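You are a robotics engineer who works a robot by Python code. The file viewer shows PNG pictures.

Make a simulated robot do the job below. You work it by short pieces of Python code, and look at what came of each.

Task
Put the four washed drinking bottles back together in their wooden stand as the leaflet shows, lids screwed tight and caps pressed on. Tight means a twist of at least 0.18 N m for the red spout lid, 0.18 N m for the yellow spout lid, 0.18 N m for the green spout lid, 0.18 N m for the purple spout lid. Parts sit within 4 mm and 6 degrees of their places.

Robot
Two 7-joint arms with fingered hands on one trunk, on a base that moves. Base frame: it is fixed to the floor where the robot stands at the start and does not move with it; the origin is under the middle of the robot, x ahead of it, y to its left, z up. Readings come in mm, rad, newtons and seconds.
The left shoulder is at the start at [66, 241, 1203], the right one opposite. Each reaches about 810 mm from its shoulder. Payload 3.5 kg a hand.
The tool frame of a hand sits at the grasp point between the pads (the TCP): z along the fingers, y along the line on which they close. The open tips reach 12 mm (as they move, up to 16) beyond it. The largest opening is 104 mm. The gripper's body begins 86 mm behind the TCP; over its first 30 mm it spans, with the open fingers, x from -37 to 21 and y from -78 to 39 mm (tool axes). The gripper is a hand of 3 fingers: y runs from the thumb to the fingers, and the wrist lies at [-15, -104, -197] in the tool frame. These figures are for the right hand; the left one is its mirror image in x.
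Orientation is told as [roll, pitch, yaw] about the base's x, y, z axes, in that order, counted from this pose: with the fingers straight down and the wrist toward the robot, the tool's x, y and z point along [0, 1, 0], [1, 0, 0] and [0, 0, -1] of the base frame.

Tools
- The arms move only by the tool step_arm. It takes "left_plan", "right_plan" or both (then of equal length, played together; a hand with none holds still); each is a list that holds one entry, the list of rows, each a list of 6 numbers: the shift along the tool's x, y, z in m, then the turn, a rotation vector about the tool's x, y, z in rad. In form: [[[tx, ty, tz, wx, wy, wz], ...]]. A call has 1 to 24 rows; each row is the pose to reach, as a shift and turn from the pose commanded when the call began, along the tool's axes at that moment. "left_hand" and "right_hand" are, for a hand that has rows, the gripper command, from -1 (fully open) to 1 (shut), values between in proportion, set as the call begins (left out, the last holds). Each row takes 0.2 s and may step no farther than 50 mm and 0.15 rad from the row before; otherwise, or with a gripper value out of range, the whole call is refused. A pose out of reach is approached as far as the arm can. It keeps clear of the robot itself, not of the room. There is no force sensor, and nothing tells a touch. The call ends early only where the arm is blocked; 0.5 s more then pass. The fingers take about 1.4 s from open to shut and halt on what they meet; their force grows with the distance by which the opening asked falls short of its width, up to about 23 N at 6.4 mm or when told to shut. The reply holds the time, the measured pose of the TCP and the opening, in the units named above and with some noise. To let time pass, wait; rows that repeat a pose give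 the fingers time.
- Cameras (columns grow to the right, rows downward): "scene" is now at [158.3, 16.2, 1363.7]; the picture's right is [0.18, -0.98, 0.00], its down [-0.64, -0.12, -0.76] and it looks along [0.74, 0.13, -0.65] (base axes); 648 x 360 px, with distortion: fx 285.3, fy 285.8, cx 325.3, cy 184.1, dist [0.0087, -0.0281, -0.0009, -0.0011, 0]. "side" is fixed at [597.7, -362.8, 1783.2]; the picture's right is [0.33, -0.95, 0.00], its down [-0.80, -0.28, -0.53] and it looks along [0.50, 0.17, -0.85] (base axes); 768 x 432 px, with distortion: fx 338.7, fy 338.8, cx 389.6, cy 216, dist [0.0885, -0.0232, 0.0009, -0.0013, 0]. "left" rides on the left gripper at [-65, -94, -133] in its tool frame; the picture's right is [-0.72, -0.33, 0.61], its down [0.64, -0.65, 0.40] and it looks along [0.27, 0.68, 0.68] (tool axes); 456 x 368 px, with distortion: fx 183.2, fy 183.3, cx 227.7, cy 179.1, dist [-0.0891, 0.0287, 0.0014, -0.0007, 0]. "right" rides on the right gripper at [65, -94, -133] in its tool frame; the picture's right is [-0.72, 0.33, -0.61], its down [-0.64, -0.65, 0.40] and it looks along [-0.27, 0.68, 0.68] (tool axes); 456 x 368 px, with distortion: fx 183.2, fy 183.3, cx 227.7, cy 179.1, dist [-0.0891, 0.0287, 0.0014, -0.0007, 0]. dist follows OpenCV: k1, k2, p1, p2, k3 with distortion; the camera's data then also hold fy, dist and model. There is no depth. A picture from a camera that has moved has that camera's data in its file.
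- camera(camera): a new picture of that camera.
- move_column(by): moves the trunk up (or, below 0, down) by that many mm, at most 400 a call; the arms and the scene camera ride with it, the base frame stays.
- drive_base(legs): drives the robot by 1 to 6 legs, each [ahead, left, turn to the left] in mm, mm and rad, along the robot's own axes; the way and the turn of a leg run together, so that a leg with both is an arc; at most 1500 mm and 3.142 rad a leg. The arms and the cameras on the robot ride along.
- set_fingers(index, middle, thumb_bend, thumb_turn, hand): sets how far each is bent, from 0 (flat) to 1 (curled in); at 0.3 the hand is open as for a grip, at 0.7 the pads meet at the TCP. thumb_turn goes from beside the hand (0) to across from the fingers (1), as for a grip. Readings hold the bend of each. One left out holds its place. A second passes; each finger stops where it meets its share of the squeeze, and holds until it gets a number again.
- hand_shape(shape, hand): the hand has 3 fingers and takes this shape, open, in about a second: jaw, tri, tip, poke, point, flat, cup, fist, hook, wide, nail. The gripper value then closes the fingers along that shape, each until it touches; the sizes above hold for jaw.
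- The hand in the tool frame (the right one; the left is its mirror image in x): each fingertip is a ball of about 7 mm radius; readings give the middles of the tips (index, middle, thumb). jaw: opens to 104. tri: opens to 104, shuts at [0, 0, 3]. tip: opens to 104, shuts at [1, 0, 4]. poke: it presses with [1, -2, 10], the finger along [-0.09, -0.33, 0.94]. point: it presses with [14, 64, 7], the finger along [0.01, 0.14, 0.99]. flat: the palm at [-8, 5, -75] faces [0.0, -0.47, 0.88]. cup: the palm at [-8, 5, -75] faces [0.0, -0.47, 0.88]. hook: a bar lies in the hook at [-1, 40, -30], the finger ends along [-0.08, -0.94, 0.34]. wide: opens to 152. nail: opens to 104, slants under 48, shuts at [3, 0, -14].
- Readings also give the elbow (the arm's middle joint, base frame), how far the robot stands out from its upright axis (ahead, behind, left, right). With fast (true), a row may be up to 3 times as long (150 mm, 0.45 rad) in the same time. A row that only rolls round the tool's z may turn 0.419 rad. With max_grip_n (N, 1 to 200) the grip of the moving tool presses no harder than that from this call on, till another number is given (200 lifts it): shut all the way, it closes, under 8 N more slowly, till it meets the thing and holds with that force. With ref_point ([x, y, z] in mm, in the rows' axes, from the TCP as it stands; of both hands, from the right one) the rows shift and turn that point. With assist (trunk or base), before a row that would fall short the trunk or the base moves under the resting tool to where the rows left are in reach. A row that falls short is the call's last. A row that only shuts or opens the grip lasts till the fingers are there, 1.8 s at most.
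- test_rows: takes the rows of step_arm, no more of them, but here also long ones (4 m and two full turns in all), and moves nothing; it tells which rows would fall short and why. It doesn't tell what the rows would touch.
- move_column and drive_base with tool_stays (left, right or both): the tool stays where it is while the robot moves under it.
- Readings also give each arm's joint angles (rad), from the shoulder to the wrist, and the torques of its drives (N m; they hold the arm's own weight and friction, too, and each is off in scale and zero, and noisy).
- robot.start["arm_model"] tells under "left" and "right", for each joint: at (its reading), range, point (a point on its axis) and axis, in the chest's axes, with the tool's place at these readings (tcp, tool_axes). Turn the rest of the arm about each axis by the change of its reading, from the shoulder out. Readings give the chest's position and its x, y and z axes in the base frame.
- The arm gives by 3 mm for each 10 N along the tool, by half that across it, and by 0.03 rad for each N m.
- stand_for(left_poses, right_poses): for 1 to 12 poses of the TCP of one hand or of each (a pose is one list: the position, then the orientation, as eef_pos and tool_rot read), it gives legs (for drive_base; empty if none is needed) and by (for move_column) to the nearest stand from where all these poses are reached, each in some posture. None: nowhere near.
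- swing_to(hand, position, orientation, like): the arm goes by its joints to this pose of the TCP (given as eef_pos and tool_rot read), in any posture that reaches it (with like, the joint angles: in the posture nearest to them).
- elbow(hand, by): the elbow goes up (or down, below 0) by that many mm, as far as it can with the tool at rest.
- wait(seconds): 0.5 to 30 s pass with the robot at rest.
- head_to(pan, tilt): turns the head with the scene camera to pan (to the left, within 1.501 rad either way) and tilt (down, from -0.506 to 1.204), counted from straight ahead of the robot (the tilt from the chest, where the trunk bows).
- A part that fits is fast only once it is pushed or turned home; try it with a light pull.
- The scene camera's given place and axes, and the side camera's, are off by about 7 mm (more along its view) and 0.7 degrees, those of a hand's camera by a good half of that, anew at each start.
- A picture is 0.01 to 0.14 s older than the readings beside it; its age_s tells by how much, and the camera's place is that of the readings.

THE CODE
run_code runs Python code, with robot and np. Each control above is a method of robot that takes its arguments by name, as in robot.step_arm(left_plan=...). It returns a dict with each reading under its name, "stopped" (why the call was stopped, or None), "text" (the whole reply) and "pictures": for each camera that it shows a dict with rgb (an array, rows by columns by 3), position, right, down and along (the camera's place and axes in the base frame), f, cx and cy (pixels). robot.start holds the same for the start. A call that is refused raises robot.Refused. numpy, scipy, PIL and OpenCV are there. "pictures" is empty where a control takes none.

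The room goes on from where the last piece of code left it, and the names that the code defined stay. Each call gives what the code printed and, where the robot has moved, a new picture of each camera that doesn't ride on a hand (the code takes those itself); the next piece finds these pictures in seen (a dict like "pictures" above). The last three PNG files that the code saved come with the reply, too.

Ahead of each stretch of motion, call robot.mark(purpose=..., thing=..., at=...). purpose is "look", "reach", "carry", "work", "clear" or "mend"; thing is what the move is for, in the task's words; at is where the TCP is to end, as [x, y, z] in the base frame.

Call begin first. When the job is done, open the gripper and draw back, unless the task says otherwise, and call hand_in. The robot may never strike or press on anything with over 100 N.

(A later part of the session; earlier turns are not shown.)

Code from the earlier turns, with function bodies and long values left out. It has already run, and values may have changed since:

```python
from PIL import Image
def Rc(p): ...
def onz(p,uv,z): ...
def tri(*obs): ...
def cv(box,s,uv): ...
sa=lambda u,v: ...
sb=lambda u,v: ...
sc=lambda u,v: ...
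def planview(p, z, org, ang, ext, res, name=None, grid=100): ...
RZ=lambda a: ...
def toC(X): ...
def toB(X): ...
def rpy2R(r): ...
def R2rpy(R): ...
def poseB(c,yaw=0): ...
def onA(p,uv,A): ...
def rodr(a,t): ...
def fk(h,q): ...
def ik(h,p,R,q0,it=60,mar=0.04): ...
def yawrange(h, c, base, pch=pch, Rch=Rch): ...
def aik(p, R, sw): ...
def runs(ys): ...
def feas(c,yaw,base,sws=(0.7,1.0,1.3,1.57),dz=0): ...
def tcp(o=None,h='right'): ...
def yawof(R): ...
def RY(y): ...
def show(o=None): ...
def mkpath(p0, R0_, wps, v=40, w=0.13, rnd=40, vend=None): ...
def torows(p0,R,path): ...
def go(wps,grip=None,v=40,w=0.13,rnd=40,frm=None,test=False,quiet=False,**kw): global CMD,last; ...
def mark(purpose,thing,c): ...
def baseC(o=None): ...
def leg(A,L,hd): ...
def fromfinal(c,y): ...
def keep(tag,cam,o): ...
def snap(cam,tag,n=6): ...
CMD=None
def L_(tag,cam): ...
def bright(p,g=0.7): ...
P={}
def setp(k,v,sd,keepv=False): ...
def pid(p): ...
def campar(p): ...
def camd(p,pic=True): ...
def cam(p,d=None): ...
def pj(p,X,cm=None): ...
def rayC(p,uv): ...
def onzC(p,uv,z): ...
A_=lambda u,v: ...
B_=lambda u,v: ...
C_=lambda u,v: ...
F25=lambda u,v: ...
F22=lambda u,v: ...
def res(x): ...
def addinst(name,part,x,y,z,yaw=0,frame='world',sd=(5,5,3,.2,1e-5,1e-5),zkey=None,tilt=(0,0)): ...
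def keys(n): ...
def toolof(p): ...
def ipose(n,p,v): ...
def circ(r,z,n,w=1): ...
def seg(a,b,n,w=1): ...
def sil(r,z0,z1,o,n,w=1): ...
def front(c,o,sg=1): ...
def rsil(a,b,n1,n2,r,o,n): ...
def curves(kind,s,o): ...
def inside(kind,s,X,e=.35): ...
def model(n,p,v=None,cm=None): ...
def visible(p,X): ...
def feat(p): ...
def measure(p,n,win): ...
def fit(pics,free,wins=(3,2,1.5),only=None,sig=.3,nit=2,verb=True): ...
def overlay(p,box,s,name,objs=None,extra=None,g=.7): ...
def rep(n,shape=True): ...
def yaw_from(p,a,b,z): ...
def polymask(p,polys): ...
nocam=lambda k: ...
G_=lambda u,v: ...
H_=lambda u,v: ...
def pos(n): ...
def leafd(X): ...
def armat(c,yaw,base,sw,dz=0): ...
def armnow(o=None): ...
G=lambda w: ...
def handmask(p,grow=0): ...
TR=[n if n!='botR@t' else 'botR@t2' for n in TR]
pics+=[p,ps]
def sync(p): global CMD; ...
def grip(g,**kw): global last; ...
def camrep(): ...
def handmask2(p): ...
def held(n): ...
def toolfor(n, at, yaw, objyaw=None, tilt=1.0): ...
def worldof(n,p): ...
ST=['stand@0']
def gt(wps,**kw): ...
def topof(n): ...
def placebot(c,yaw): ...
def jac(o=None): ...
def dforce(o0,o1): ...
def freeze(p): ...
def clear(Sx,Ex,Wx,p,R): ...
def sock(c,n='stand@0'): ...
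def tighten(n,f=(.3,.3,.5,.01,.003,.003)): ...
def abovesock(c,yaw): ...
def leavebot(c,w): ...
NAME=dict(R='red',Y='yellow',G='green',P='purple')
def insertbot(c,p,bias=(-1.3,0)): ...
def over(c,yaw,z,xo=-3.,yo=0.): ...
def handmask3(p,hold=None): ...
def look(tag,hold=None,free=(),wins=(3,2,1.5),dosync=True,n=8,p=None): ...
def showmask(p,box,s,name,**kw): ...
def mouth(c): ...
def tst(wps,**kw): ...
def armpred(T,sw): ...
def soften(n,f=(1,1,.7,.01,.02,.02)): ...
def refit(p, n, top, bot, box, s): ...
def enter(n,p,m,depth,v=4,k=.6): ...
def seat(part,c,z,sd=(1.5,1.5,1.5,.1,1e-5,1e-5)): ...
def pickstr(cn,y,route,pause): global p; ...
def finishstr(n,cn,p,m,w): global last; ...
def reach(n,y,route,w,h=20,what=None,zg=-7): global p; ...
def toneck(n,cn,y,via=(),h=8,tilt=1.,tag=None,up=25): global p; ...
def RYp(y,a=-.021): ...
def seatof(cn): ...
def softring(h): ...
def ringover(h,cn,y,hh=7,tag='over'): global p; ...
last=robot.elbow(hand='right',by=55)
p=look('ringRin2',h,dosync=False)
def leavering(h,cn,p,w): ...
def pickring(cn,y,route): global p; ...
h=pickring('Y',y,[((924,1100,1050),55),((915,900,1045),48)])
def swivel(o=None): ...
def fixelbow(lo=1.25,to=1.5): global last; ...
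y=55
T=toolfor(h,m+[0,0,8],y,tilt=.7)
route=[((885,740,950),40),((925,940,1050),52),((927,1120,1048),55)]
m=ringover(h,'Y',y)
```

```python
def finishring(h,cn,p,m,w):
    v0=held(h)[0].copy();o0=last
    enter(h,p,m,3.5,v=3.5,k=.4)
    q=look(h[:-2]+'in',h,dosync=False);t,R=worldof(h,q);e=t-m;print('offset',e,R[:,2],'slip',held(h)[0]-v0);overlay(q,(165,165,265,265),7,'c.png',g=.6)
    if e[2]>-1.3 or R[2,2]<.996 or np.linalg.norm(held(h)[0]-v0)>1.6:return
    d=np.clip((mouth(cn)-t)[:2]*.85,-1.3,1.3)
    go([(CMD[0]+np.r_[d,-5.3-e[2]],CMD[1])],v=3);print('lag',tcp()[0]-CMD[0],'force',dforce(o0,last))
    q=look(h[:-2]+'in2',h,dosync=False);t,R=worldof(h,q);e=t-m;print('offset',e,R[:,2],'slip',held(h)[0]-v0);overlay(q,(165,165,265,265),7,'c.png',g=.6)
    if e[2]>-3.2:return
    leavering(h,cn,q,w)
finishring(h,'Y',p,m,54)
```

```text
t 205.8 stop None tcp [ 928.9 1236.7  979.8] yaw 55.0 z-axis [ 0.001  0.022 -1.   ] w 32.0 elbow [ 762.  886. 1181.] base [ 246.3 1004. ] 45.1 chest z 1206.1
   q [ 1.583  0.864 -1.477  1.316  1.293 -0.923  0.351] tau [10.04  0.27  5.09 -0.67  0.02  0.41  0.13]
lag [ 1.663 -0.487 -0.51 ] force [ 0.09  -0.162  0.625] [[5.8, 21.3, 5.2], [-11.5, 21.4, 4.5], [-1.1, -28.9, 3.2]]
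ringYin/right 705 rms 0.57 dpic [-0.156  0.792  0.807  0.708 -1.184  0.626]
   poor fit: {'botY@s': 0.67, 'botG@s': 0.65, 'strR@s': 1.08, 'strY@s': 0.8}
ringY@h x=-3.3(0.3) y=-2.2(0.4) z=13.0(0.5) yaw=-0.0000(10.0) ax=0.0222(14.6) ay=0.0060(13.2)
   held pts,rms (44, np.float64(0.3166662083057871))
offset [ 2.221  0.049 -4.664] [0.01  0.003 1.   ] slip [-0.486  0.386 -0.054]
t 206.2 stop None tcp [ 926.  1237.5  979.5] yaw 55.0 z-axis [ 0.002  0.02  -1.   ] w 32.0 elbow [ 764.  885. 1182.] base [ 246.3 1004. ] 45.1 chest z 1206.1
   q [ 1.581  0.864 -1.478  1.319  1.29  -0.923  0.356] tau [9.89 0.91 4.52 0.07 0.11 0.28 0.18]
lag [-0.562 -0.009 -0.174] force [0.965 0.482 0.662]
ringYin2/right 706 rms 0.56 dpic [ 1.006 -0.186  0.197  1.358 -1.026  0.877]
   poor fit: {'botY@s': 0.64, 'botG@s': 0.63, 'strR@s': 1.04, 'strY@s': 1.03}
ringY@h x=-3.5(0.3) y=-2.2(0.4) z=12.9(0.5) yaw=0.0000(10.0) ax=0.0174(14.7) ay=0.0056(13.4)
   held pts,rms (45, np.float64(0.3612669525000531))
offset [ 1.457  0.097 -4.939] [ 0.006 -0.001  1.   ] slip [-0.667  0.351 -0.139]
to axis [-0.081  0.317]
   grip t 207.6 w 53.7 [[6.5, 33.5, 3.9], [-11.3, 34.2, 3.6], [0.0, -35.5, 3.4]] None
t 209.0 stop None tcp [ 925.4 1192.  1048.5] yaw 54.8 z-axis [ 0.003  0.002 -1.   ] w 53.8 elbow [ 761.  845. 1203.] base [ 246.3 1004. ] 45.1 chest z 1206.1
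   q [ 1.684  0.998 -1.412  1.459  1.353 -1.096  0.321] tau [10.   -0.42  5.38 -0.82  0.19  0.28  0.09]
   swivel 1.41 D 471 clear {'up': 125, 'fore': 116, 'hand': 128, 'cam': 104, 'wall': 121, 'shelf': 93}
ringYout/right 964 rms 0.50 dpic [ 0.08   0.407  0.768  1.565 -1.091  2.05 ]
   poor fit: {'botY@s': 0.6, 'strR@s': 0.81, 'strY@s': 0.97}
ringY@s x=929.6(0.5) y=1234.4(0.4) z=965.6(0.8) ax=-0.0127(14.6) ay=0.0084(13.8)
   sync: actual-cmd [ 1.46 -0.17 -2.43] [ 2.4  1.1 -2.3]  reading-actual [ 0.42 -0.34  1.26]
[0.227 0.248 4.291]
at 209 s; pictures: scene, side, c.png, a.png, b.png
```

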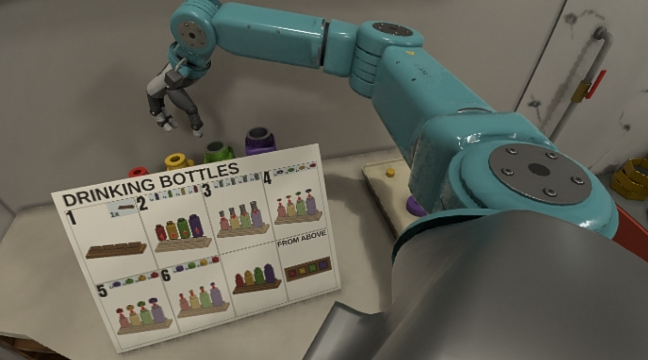

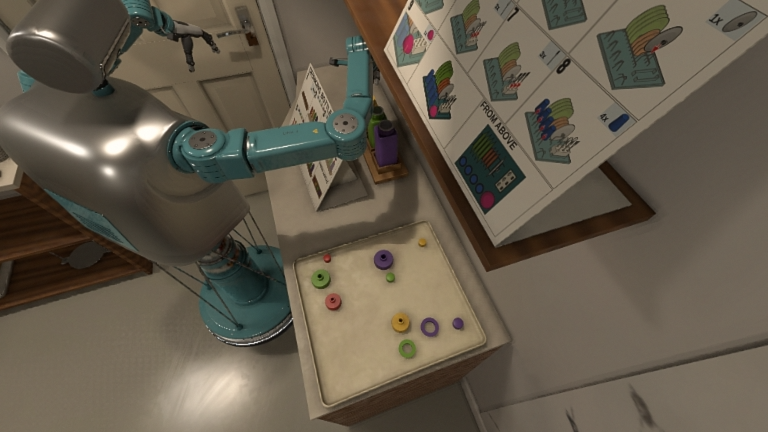

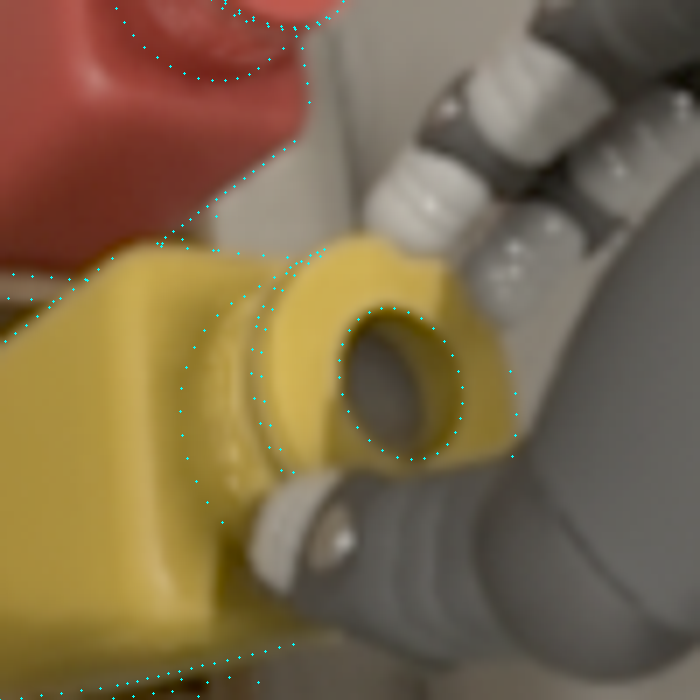

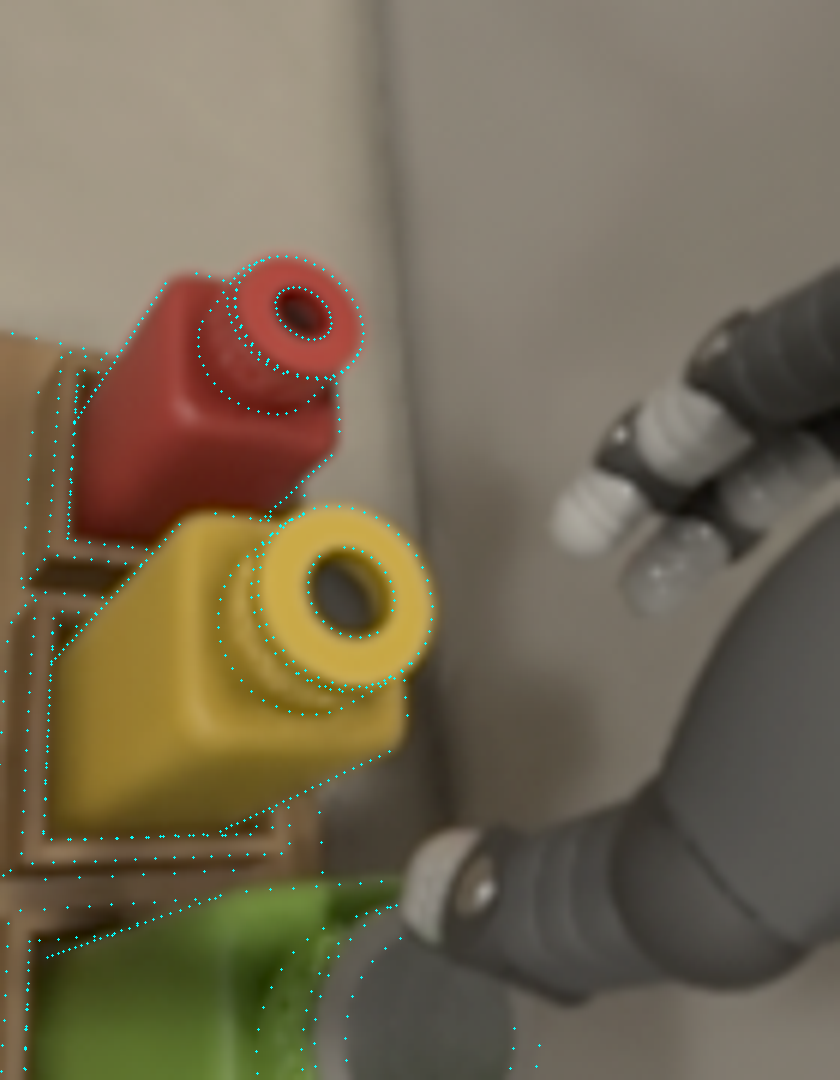

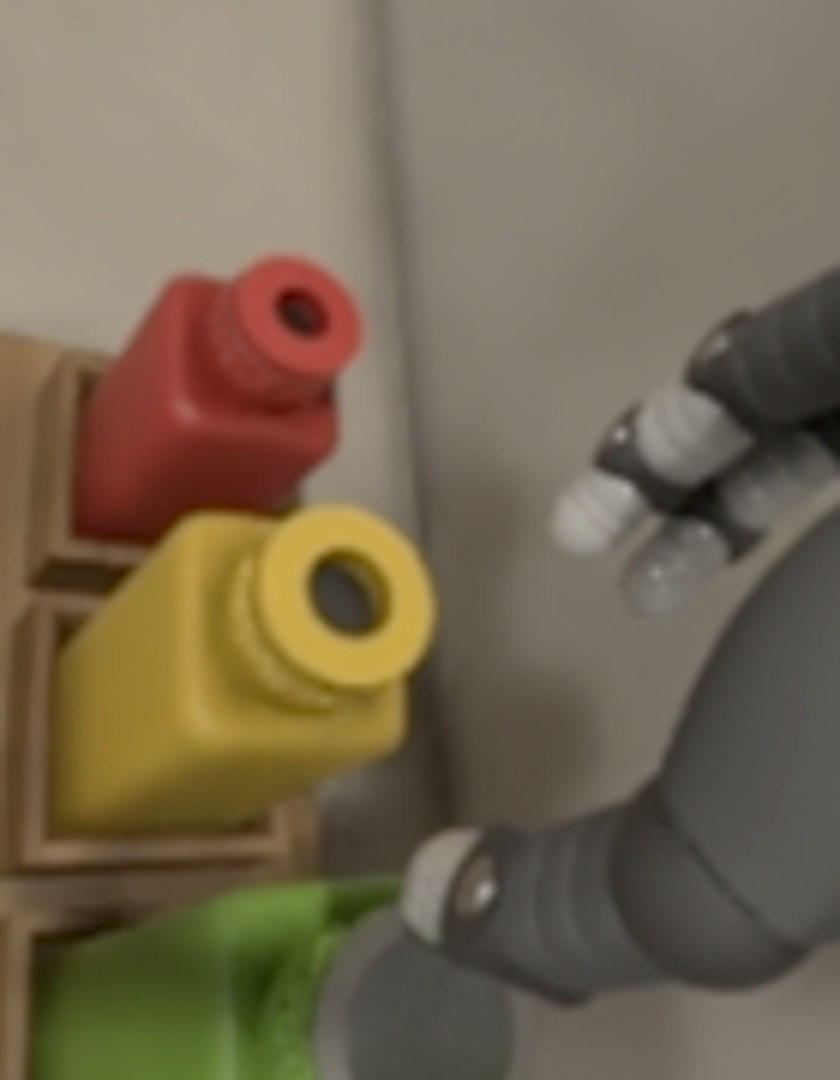

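```python
ST.remove('strR@s');ST.remove('strY@s')
def pickring(cn,y,route):
    global p
    n='ring%s@t'%cn;w=2*P['ring%s.ro'%cn]+11
    if reach(n,y,route,w,h=20,what=NAME[cn]+' ring',zg=5)>3:return
    c=pos(n);o0=last
    go([(over(c,y,822,-2.5,0),RYp(y)),(over(c,y,815,-2.5,0),RYp(y))],v=5,rnd=1);f=dforce(o0,last);print('lag',tcp()[0]-CMD[0],'force',f)
    grip(1.0,max_grip_n=5);mark('carry',NAME[cn]+' ring',mouth(cn)+[0,0,11])
    go([(CMD[0]+[0,0,35],CMD[1])],v=10);print(last['right_fingertips'])
    h='ring%s@h'%cn;addinst(h,'ring'+cn,-3.5,-.5,13.3,frame='hand',sd=(2,2,.8,.1,.03,.03),tilt=(0.015,0));TR.remove(n)
    p=look(h[:-2]+'lift',h,wins=(4,3,2,1.5));showmask(p,(170,165,270,265),8,'a.png');return h
y=-15
h=pickring('G',y,[((924,1080,1050),53),((915,900,1045),45),((830,560,950),5)])
```

```text
t 213.8 stop None tcp [769.1 414.8 836.1] yaw -14.8 z-axis [-0.003  0.002 -1.   ] w 56.1 elbow [ 455.  593. 1109.] base [ 246.3 1004. ] 45.1 chest z 1202.7
   q [ 2.056  2.517 -1.939  1.091  1.66  -0.705 -0.456] tau [-5.26 -4.43  4.51  0.39  0.32  0.34  0.17]
   swivel 1.43 D 526 clear {'up': 299, 'fore': 419, 'hand': 478, 'cam': 408, 'wall': 333, 'shelf': 335}
ringGpre/right 288 rms 0.45 dpic [-0.357  0.254  0.101 -0.006  0.172  0.975]
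   poor fit: {'lidY@t': 0.65}
ringG@t x=768.1(0.1) y=414.5(0.2) ringz=803.7(0.1)
   sync: actual-cmd [ 0.93 -2.18  3.23] [2.  5.4 1.6]  reading-actual [-0.23 -0.48  1.47]
moved [ 0.416 -0.102  0.   ]
t 215.2 stop None tcp [768.2 418.6 818.7] yaw -14.8 z-axis [ 0.021 -0.015 -1.   ] w 56.7 elbow [ 450.  595. 1097.] base [ 246.3 1004. ] 45.1 chest z 1202.8
   q [ 2.105  2.539 -1.972  1.093  1.637 -0.653 -0.478] tau [-4.21 -4.63  3.   -0.23  0.32  0.01  0.03]
lag [-0.539  1.728  3.7  ] force [-1.472  0.085  5.492]
   grip t 216.9 w 38.6 [[7.2, 23.0, 3.9], [-10.2, 23.4, 3.4], [0.4, -31.1, 2.6]] None
t 218.3 stop None tcp [767.5 417.6 850.6] yaw -14.9 z-axis [ 0.023 -0.007 -1.   ] w 37.6 elbow [ 439.  591. 1116.] base [ 246.3 1004. ] 45.1 chest z 1202.7
   q [ 2.018  2.553 -1.909  1.171  1.642 -0.689 -0.408] tau [-5.32 -4.18  4.82  0.22  0.39  0.29  0.14]
[[6.6, 23.3, 4.4], [-10.2, 23.4, 3.4], [0.4, -31.1, 2.6]]
ringGlift/right 272 rms 0.41 dpic [-0.374  0.144 -0.55   0.331 -0.539 -0.399]
ringG@h x=-2.4(0.3) y=-2.6(0.5) z=12.9(0.6) ax=0.0161(11.7) ay=0.0017(11.8)
   held pts,rms (56, np.float64(0.3081240968140351))
   sync: actual-cmd [-0.23  1.56 -0.11] [-0.1 -2.7  0.1]  reading-actual [-0.98 -0.84  0.71]
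at 218 s; pictures: scene, side, b.png, a.png
```

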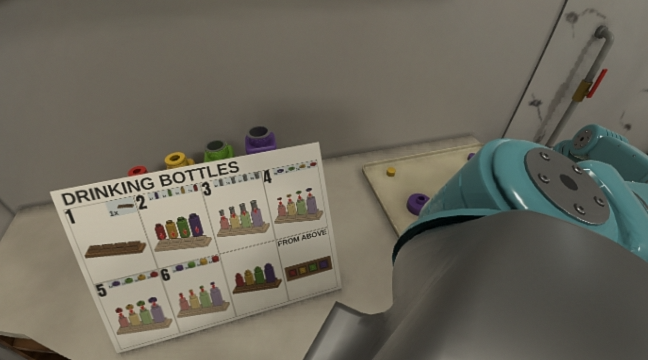

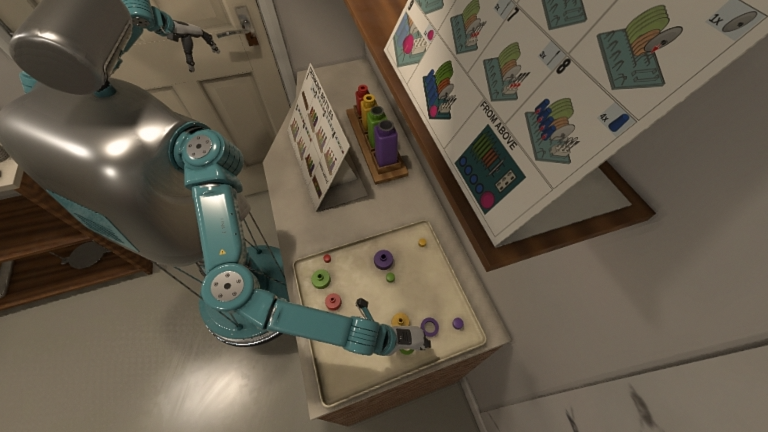

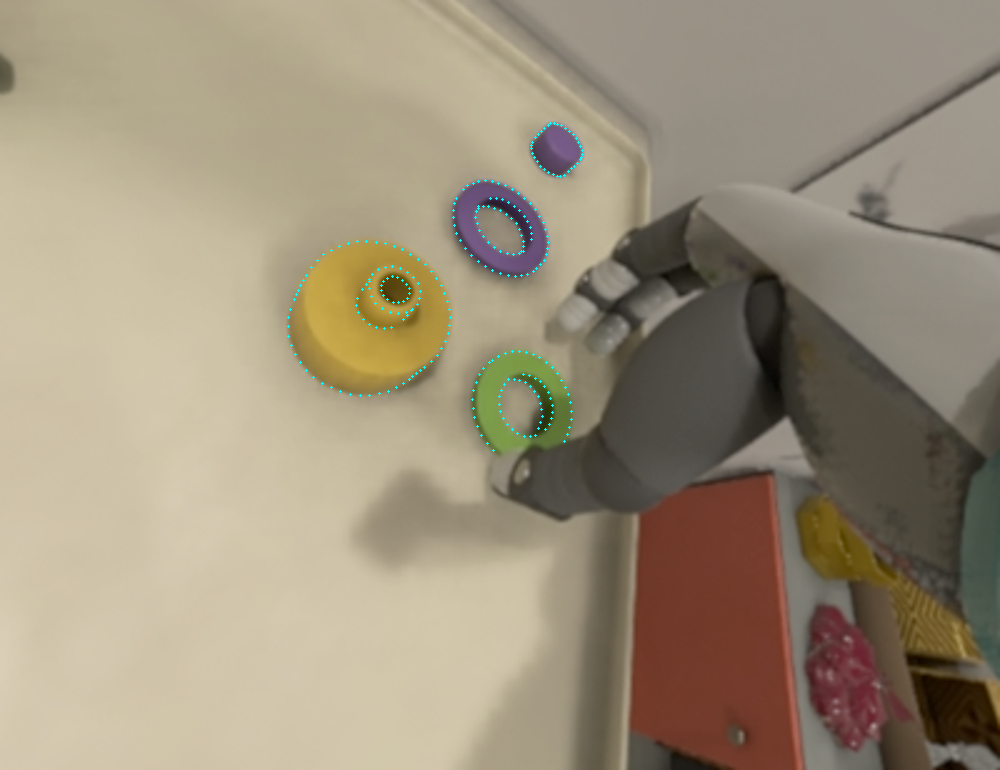

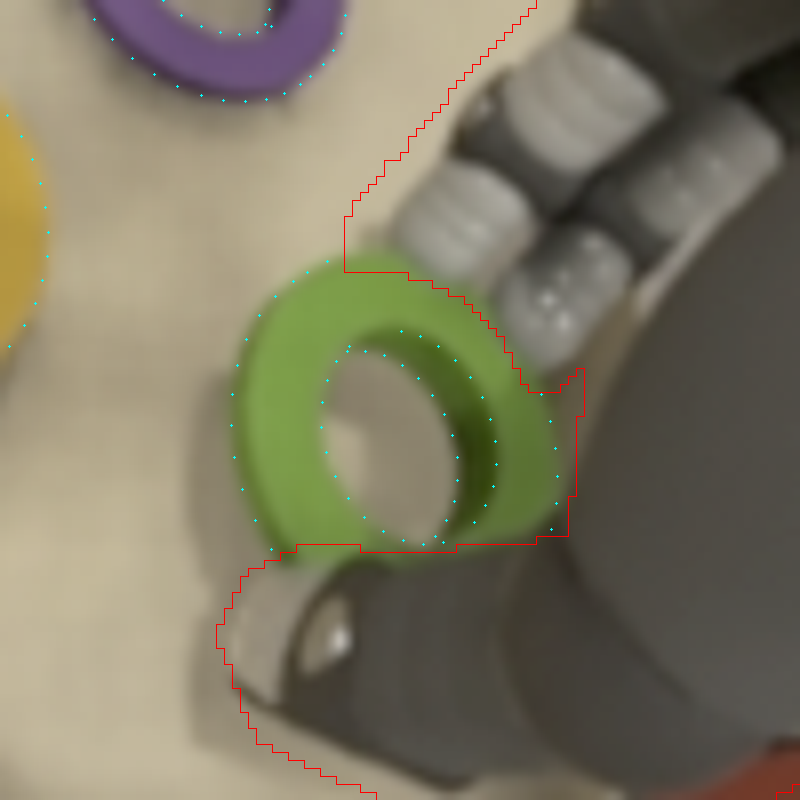

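```python
y=52;m=seatof('G');T=toolfor(h,m+[0,0,8],y,tilt=.7)
route=[((830,470,890),-5),((900,740,975),30),((925,940,1052),48),((927,1090,1050),52)]
print(tst(route+[T]))
gt(route,v=44,rnd=35);fixelbow(1.05)
gt([(T[0]+[0,-10,28],T[1]),T],v=30,rnd=15);print(last['right_fingertips'])
m=ringover(h,'G',y);Image.open('a.png').save('d.png')
e=worldof(h,p)[0]-m
if np.hypot(*e[:2])<3:finishring(h,'G',p,m,59)
```

```text
(21, 'every row is in reach')
t 222.6 stop None tcp [ 926.  1091.5 1049.2] yaw 51.9 z-axis [-0.001 -0.004 -1.   ] w 37.8 elbow [ 736.  757. 1214.] base [ 246.3 1004. ] 45.1 chest z 1205.1
   q [ 1.806  1.299 -1.566  1.67   1.433 -1.058  0.295] tau [ 7.   -0.91  5.19 -0.6  -0.02  0.41  0.21]
   swivel 1.45 D 432 clear {'up': 188, 'fore': 138, 'hand': 126, 'cam': 104, 'wall': 122, 'shelf': 93}
t 223.9 stop None tcp [ 928.6 1149.4 1008.7] yaw 51.9 z-axis [ 0.003  0.002 -1.   ] w 37.8 elbow [ 756.  801. 1206.] base [ 246.3 1004. ] 45.1 chest z 1205.1
   q [ 1.714  1.138 -1.581  1.573  1.346 -0.962  0.391] tau [ 8.47  0.08  5.46 -0.41 -0.02  0.39  0.19]
   swivel 1.52 D 451 clear {'up': 150, 'fore': 107, 'hand': 113, 'cam': 68, 'wall': 120, 'shelf': 132}
[[6.6, 23.3, 4.4], [-10.2, 23.4, 3.4], [0.2, -30.7, 2.6]]
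ringGover/right 971 rms 0.60 dpic [-0.284  0.011  1.176 -0.497 -2.732 -0.83 ]
   poor fit: {'botG@s': 1.0, 'strG@s': 0.69, 'strP@s': 0.95, 'ringR@s': 0.6}
ringG@h x=-2.1(0.3) y=-2.5(0.4) z=12.8(0.5) yaw=-0.0000(10.0) ax=0.0218(11.7) ay=-0.0213(11.4)
   held pts,rms (55, np.float64(0.4421708710373301))
   sync: actual-cmd [ 0.21  1.59 -3.52] [-6.1  7.8 -2.2]  reading-actual [-0.8  -0.01  0.05]
offset [-0.023  1.751  4.579] [0.032 0.001 0.999]
t 224.9 stop None tcp [ 927.6 1147.  1000.3] yaw 51.9 z-axis [ 0.002  0.005 -1.   ] w 37.8 elbow [ 752.  807. 1202.] base [ 246.3 1004. ] 45.1 chest z 1205.1
   q [ 1.698  1.145 -1.585  1.574  1.339 -0.942  0.391] tau [ 8.61  0.57  5.47 -0.97 -0.03  0.39  0.15]
lag [-1.823 -0.656 -0.272] force [-0.289  0.415 -0.303] [[6.6, 23.3, 4.4], [-10.2, 23.4, 3.4], [0.2, -30.7, 2.6]]
ringGin/right 927 rms 0.58 dpic [ 0.648 -0.119  0.2    0.007 -3.056  1.187]
   poor fit: {'botY@s': 0.6, 'botG@s': 0.87, 'strG@s': 0.71, 'strP@s': 0.99, 'ringR@s': 0.64}
ringG@h x=-2.3(0.3) y=-2.3(0.4) z=12.8(0.5) yaw=0.0000(10.0) ax=0.0147(13.6) ay=-0.0205(12.4)
   held pts,rms (44, np.float64(0.33587685432006764))
offset [ 0.516 -0.762 -3.155] [ 0.026 -0.005  1.   ] slip [-0.217  0.142 -0.039]
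t 225.7 stop None tcp [ 927.3 1146.8  999.4] yaw 51.9 z-axis [ 0.004  0.003 -1.   ] w 37.8 elbow [ 753.  800. 1204.] base [ 246.3 1004. ] 45.1 chest z 1205.1
   q [ 1.693  1.148 -1.587  1.585  1.332 -0.937  0.4  ] tau [ 8.15 -0.67  5.34 -1.05  0.12  0.31  0.08]
lag [-1.087 -0.925  0.973] force [ 0.161 -0.02   0.715]
ringGin2/right 907 rms 0.56 dpic [ 0.277  0.173  2.197  0.247 -1.861 -0.027]
   poor fit: {'botY@s': 0.62, 'botG@s': 0.8, 'botP@s': 0.66, 'strG@s': 0.89, 'strP@s': 0.65, 'ringR@s': 0.63}
ringG@h x=-2.4(0.3) y=-2.0(0.4) z=12.6(0.5) yaw=-0.0000(10.0) ax=0.0108(13.7) ay=-0.0043(12.4)
   held pts,rms (43, np.float64(0.39922147698088256))
offset [-1.053 -1.303 -4.331] [0.008 0.003 1.   ] slip [-0.31   0.462 -0.234]
to axis [0.3   0.727]
   grip t 227.2 w 58.8 [[5.2, 36.3, 4.1], [-10.7, 37.6, 4.3], [0.8, -37.6, 3.2]] None
t 228.6 stop None tcp [ 922.8 1101.7 1069.8] yaw 55.4 z-axis [ 0.01   0.004 -1.   ] w 59.1 elbow [ 739.  765. 1221.] base [ 246.2 1004. ] 45.1 chest z 1207.8
   q [ 1.82   1.269 -1.531  1.639  1.478 -1.087  0.22 ] tau [ 7.34 -1.19  5.7  -0.82  0.17  0.44  0.09]
   swivel 1.42 D 438 clear {'up': 188, 'fore': 150, 'hand': 134, 'cam': 122, 'wall': 121, 'shelf': 73}
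ringGout/right 1025 rms 0.53 dpic [ 0.062  0.575  0.607 -1.296  0.32   0.576]
   poor fit: {'botR@s': 0.67, 'botY@s': 0.73, 'botG@s': 0.71, 'ringR@s': 0.61}
ringG@s x=928.9(0.4) y=1143.2(0.3) z=986.1(0.7) ax=-0.0055(14.0) ay=0.0072(13.2)
   sync: actual-cmd [-0.94 -1.07  0.11] [ 4.3 -9.   5.2]  reading-actual [-1.66 -0.04  1.26]
[ 0.136 -0.661  4.951]
at 229 s; pictures: scene, side, c.png, a.png, b.png
```

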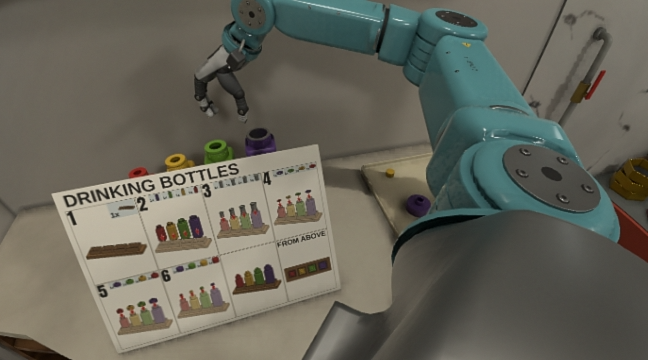

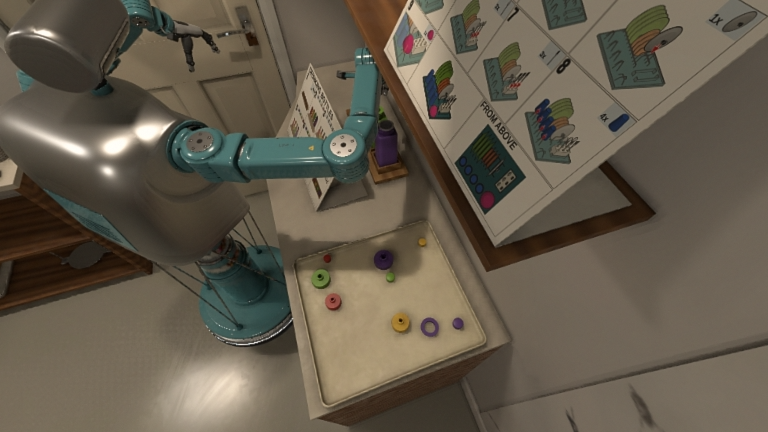

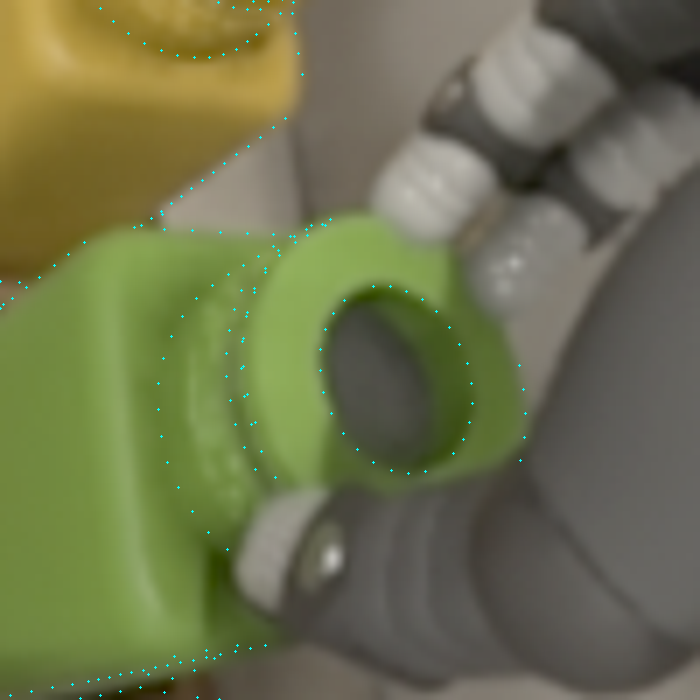

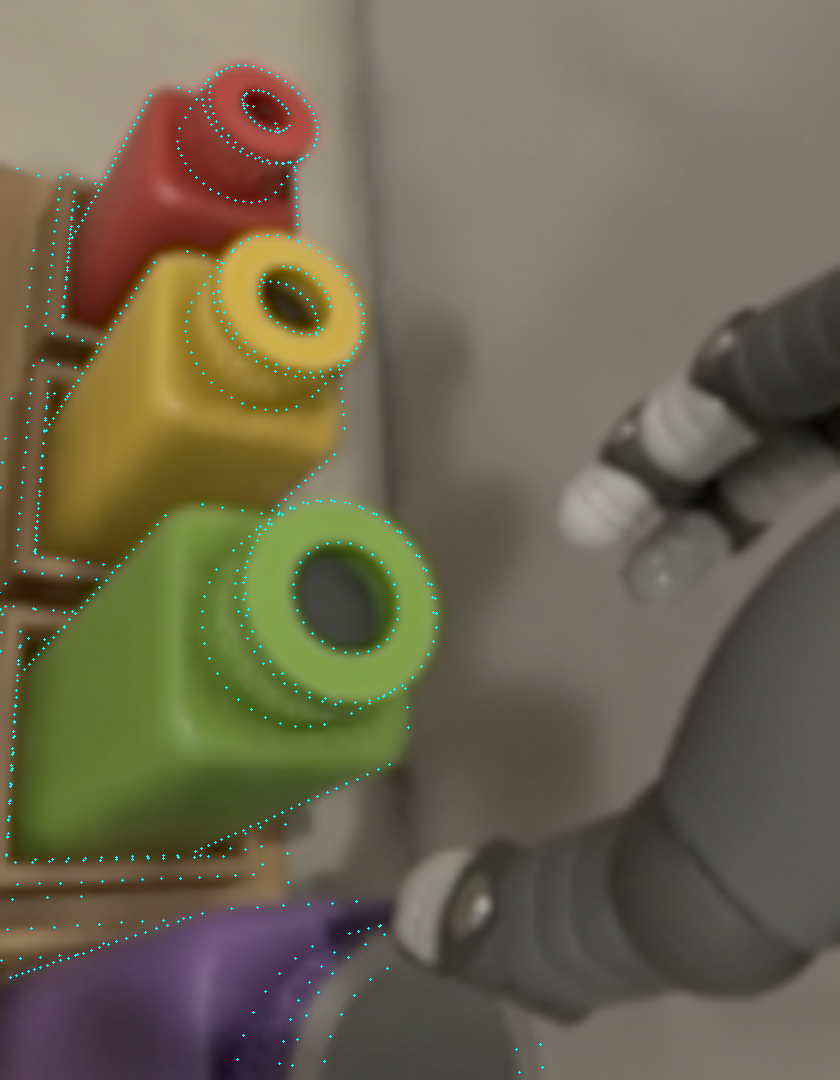

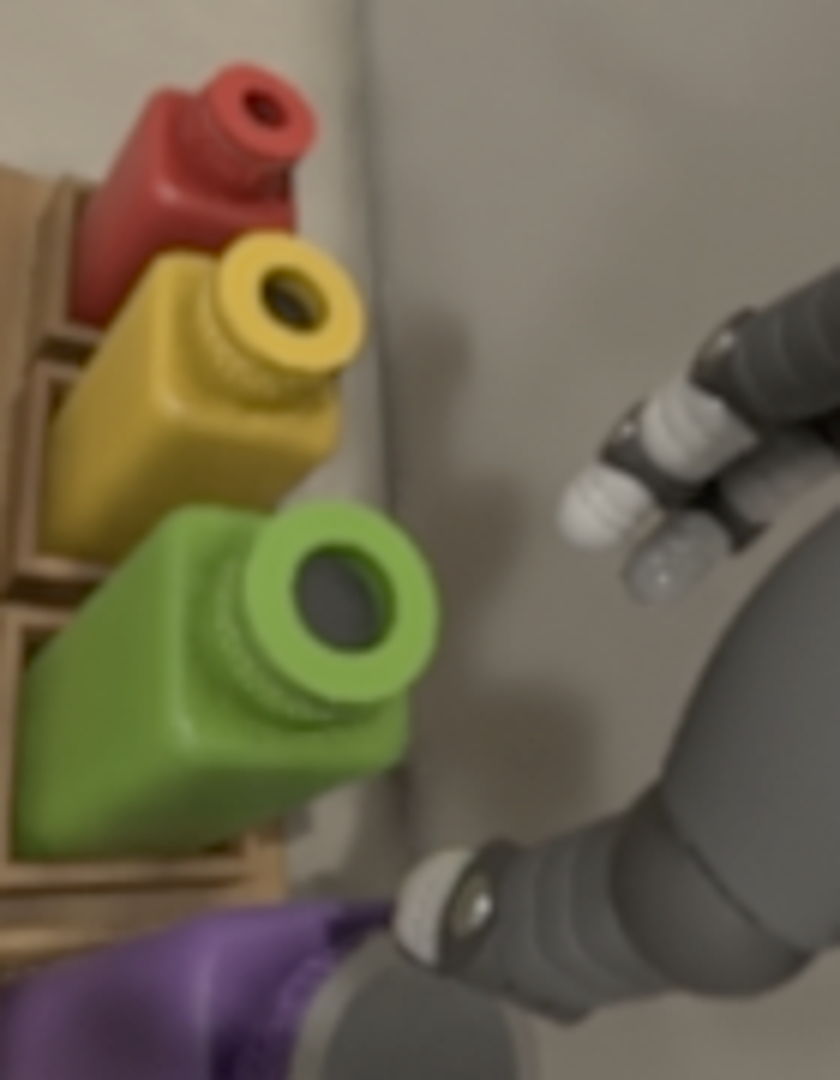

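```python
import inspect
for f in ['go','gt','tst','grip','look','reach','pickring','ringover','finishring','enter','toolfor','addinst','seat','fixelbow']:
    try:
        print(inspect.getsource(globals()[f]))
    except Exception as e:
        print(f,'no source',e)
print(ST,TR)
show()
```

```text
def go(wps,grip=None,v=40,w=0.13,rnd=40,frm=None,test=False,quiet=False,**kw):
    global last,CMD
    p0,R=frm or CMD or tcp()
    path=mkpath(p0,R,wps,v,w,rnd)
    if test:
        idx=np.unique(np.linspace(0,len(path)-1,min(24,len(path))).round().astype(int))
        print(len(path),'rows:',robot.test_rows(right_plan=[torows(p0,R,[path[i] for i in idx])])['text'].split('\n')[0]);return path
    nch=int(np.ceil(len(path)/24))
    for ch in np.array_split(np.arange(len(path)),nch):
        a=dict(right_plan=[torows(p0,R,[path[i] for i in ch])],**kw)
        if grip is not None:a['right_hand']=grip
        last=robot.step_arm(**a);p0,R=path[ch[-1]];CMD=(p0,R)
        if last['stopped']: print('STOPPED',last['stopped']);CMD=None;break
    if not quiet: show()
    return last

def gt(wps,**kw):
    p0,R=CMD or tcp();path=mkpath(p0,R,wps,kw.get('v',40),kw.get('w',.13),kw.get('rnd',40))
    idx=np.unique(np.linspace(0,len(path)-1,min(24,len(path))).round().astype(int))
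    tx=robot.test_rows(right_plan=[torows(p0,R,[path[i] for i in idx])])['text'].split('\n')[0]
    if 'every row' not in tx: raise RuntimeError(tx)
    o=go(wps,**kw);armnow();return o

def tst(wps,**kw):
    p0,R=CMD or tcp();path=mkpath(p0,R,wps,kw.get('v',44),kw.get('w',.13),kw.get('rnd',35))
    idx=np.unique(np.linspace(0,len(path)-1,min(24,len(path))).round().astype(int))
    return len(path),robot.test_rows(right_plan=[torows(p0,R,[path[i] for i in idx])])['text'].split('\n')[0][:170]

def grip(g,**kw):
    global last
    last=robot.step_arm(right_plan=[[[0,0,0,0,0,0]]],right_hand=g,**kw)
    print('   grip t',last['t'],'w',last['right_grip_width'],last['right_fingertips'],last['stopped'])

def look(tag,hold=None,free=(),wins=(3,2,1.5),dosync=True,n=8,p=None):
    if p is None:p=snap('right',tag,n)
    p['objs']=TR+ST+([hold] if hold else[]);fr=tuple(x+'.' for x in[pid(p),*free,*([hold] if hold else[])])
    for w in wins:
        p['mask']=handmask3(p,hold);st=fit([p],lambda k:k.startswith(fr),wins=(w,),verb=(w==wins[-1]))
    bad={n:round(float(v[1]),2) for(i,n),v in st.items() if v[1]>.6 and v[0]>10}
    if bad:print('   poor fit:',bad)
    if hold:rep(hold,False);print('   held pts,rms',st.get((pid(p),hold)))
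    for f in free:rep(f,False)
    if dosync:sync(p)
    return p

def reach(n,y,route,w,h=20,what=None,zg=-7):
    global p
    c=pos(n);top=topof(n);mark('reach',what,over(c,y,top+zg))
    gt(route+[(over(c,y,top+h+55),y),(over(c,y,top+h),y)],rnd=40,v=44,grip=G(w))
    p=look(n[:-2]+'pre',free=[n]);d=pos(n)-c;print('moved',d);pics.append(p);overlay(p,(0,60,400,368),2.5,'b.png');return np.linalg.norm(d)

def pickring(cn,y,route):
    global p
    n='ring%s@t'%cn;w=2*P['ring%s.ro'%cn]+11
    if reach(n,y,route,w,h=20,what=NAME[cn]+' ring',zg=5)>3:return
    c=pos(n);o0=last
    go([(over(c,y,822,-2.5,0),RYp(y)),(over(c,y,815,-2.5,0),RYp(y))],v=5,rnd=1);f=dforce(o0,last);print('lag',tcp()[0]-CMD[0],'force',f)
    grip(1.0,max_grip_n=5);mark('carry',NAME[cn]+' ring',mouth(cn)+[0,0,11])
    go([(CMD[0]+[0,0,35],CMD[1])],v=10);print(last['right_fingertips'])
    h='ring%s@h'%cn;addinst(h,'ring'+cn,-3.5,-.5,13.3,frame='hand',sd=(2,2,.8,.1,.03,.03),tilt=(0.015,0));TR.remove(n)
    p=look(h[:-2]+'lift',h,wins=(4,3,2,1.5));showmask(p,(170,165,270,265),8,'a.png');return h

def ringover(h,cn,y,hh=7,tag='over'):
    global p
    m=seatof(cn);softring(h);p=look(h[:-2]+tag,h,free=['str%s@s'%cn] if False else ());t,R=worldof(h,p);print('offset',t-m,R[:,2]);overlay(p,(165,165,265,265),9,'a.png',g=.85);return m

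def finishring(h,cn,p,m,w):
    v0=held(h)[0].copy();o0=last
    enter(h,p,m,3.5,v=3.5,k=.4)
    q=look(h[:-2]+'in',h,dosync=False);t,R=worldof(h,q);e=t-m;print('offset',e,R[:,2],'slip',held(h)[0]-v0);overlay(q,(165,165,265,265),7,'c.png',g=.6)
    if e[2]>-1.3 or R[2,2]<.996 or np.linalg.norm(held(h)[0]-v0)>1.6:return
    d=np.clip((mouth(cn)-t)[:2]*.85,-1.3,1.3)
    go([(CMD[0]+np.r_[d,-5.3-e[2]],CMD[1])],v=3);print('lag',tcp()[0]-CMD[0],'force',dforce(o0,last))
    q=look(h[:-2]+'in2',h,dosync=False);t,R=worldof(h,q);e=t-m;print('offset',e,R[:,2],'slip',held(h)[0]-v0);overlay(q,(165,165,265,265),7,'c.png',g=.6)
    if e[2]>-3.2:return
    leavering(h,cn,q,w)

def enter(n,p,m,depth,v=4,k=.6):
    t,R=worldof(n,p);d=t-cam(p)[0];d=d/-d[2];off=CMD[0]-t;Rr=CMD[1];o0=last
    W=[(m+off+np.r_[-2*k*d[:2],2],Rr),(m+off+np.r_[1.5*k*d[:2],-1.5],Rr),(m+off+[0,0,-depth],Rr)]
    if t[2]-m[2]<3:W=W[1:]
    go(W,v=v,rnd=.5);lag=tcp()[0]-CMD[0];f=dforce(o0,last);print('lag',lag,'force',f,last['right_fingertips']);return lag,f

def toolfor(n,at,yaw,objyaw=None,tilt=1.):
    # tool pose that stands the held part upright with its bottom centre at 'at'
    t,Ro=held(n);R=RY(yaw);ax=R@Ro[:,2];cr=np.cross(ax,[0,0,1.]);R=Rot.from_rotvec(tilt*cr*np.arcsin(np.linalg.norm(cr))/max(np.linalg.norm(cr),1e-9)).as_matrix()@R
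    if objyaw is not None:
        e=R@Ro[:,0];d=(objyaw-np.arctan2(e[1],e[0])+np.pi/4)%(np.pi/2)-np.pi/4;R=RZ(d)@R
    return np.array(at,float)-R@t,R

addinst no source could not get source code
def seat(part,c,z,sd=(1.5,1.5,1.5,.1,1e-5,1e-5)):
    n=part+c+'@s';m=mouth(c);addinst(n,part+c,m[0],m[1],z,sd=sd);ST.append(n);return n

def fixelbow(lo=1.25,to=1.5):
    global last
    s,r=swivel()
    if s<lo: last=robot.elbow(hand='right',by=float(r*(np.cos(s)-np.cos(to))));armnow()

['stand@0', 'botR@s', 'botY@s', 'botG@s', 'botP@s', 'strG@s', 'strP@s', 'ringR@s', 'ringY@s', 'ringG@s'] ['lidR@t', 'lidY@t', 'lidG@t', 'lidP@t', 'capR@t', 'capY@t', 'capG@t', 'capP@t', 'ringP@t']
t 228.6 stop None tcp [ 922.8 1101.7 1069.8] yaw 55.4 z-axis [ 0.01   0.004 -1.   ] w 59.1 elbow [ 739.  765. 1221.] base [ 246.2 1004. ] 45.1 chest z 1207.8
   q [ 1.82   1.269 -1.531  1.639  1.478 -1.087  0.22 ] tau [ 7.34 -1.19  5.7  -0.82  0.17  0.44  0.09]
at 229 s; pictures: none, as the robot has not moved
```

```python
import os
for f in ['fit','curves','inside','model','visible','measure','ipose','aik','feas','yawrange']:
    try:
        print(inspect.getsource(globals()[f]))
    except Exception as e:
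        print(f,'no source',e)
print(os.getcwd(),sorted(os.listdir('.')))
print([pid(q) for q in pics])
```

```text
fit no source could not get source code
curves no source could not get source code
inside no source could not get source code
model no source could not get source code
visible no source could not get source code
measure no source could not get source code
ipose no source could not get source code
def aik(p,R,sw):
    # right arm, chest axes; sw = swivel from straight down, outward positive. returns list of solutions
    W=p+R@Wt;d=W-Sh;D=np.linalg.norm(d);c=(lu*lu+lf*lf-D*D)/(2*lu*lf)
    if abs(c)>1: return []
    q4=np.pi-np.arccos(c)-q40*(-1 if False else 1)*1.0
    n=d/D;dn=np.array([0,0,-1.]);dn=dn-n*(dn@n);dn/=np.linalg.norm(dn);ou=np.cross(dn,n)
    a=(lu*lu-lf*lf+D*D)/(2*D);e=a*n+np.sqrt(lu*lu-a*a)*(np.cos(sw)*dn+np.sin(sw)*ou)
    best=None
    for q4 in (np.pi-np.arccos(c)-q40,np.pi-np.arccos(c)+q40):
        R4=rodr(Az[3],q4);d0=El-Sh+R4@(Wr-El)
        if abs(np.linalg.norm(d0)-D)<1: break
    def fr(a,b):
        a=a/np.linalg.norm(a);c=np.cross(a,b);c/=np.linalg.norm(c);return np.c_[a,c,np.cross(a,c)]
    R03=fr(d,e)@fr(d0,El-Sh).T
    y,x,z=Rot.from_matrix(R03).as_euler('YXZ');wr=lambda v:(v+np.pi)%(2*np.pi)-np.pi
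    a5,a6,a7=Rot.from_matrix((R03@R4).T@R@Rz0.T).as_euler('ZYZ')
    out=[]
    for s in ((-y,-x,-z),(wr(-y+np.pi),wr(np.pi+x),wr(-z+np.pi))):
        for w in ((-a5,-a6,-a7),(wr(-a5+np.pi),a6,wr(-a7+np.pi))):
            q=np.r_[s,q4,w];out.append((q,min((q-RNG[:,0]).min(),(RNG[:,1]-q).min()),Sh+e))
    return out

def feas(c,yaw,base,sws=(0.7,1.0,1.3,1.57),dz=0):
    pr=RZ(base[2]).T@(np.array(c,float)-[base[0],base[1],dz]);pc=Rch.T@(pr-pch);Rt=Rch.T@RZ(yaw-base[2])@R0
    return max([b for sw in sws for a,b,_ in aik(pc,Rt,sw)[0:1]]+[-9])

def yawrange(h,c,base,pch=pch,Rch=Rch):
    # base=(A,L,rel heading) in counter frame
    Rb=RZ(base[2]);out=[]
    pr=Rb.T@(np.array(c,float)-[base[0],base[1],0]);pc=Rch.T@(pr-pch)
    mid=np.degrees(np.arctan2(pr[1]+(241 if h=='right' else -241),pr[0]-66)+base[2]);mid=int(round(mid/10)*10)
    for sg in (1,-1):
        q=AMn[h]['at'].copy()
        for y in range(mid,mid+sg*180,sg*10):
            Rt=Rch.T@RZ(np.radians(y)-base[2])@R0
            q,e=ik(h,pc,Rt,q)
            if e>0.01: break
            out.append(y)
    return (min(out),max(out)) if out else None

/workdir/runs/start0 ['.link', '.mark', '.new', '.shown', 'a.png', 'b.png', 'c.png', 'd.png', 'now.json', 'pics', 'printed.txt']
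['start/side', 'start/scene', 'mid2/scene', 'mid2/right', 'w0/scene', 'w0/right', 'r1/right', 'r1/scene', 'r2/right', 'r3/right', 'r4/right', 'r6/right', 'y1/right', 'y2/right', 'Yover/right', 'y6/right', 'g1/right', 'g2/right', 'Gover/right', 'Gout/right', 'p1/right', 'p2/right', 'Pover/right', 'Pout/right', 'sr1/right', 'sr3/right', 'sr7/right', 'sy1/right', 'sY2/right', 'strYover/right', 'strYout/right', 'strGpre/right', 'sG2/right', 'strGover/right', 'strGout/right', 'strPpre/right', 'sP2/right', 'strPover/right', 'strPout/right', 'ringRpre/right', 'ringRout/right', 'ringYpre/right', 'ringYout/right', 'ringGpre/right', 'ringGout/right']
at 229 s; pictures: none, as the robot has not moved
```

```python
ST.remove('strG@s')
y=-25
route=[((915,900,1045),45),((860,580,950),5)]
c=pos('ringP@t');print(tst(route+[(over(c,y,topof('ringP@t')+75),y),(over(c,y,topof('ringP@t')+20),y)]))
h=pickring('P',y,route);print(h)
```

```text
(20, 'every row is in reach')
t 232.9 stop None tcp [849.1 447.7 833.4] yaw -25.1 z-axis [ 0.004 -0.004 -1.   ] w 61.4 elbow [ 508.  593. 1114.] base [ 246.3 1004. ] 45.1 chest z 1204.6
   q [ 2.096  2.337 -2.066  1.115  1.304 -0.632  0.162] tau [-3.88 -5.37  4.64  0.26  0.09  0.46  0.17]
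   swivel 1.47 D 523 clear {'up': 298, 'fore': 381, 'hand': 419, 'cam': 364, 'wall': 250, 'shelf': 309}
ringPpre/right 186 rms 0.44 dpic [-0.887 -0.096  0.095  0.785 -1.494  0.496]
ringP@t x=847.9(0.2) y=445.7(0.2) ringz=803.7(0.1)
   sync: actual-cmd [-1.03 -0.19  0.97] [-1.9 -2.6 -1.8]  reading-actual [ 0.34 -0.62  1.03]
moved [-0.626 -0.114  0.   ]
t 234.2 stop None tcp [849.7 446.2 818. ] yaw -25.0 z-axis [ 0.018 -0.006 -1.   ] w 61.4 elbow [ 509.  602. 1104.] base [ 246.3 1004. ] 45.1 chest z 1204.6
   q [ 2.147  2.342 -2.112  1.08   1.3   -0.586  0.138] tau [-3.67 -5.93  4.36  0.3   0.1   0.35  0.19]
lag [ 0.755 -1.737  3.   ] force [-0.246 -0.36   0.835]
   grip t 235.5 w 43.6 [[6.1, 27.4, 4.0], [-11.0, 25.6, 3.4], [-0.3, -33.5, 2.8]] None
t 237.0 stop None tcp [848.6 448.6 852.4] yaw -25.1 z-axis [ 0.019 -0.006 -1.   ] w 42.9 elbow [ 497.  589. 1125.] base [ 246.3 1004. ] 45.1 chest z 1204.6
   q [ 2.04   2.356 -2.012  1.178  1.292 -0.646  0.199] tau [-3.14 -5.45  4.65 -0.51  0.13  0.42  0.15]
[[5.4, 25.8, 3.4], [-11.8, 25.7, 4.0], [-0.7, -33.0, 2.8]]
ringPlift/right 188 rms 0.46 dpic [-0.017 -0.106  0.012  1.129 -0.65  -0.975]
ringP@h x=-3.1(0.3) y=-2.2(0.5) z=13.0(0.6) ax=0.0120(10.7) ay=-0.0134(11.4)
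   held pts,rms (53, np.float64(0.20862837856375727))
   sync: actual-cmd [-0.54  0.87  1.56] [ 2.3  0.8 -2.7]  reading-actual [ 0.23 -0.24  0.84]
ringP@h
at 237 s; pictures: scene, side, b.png, a.png
```

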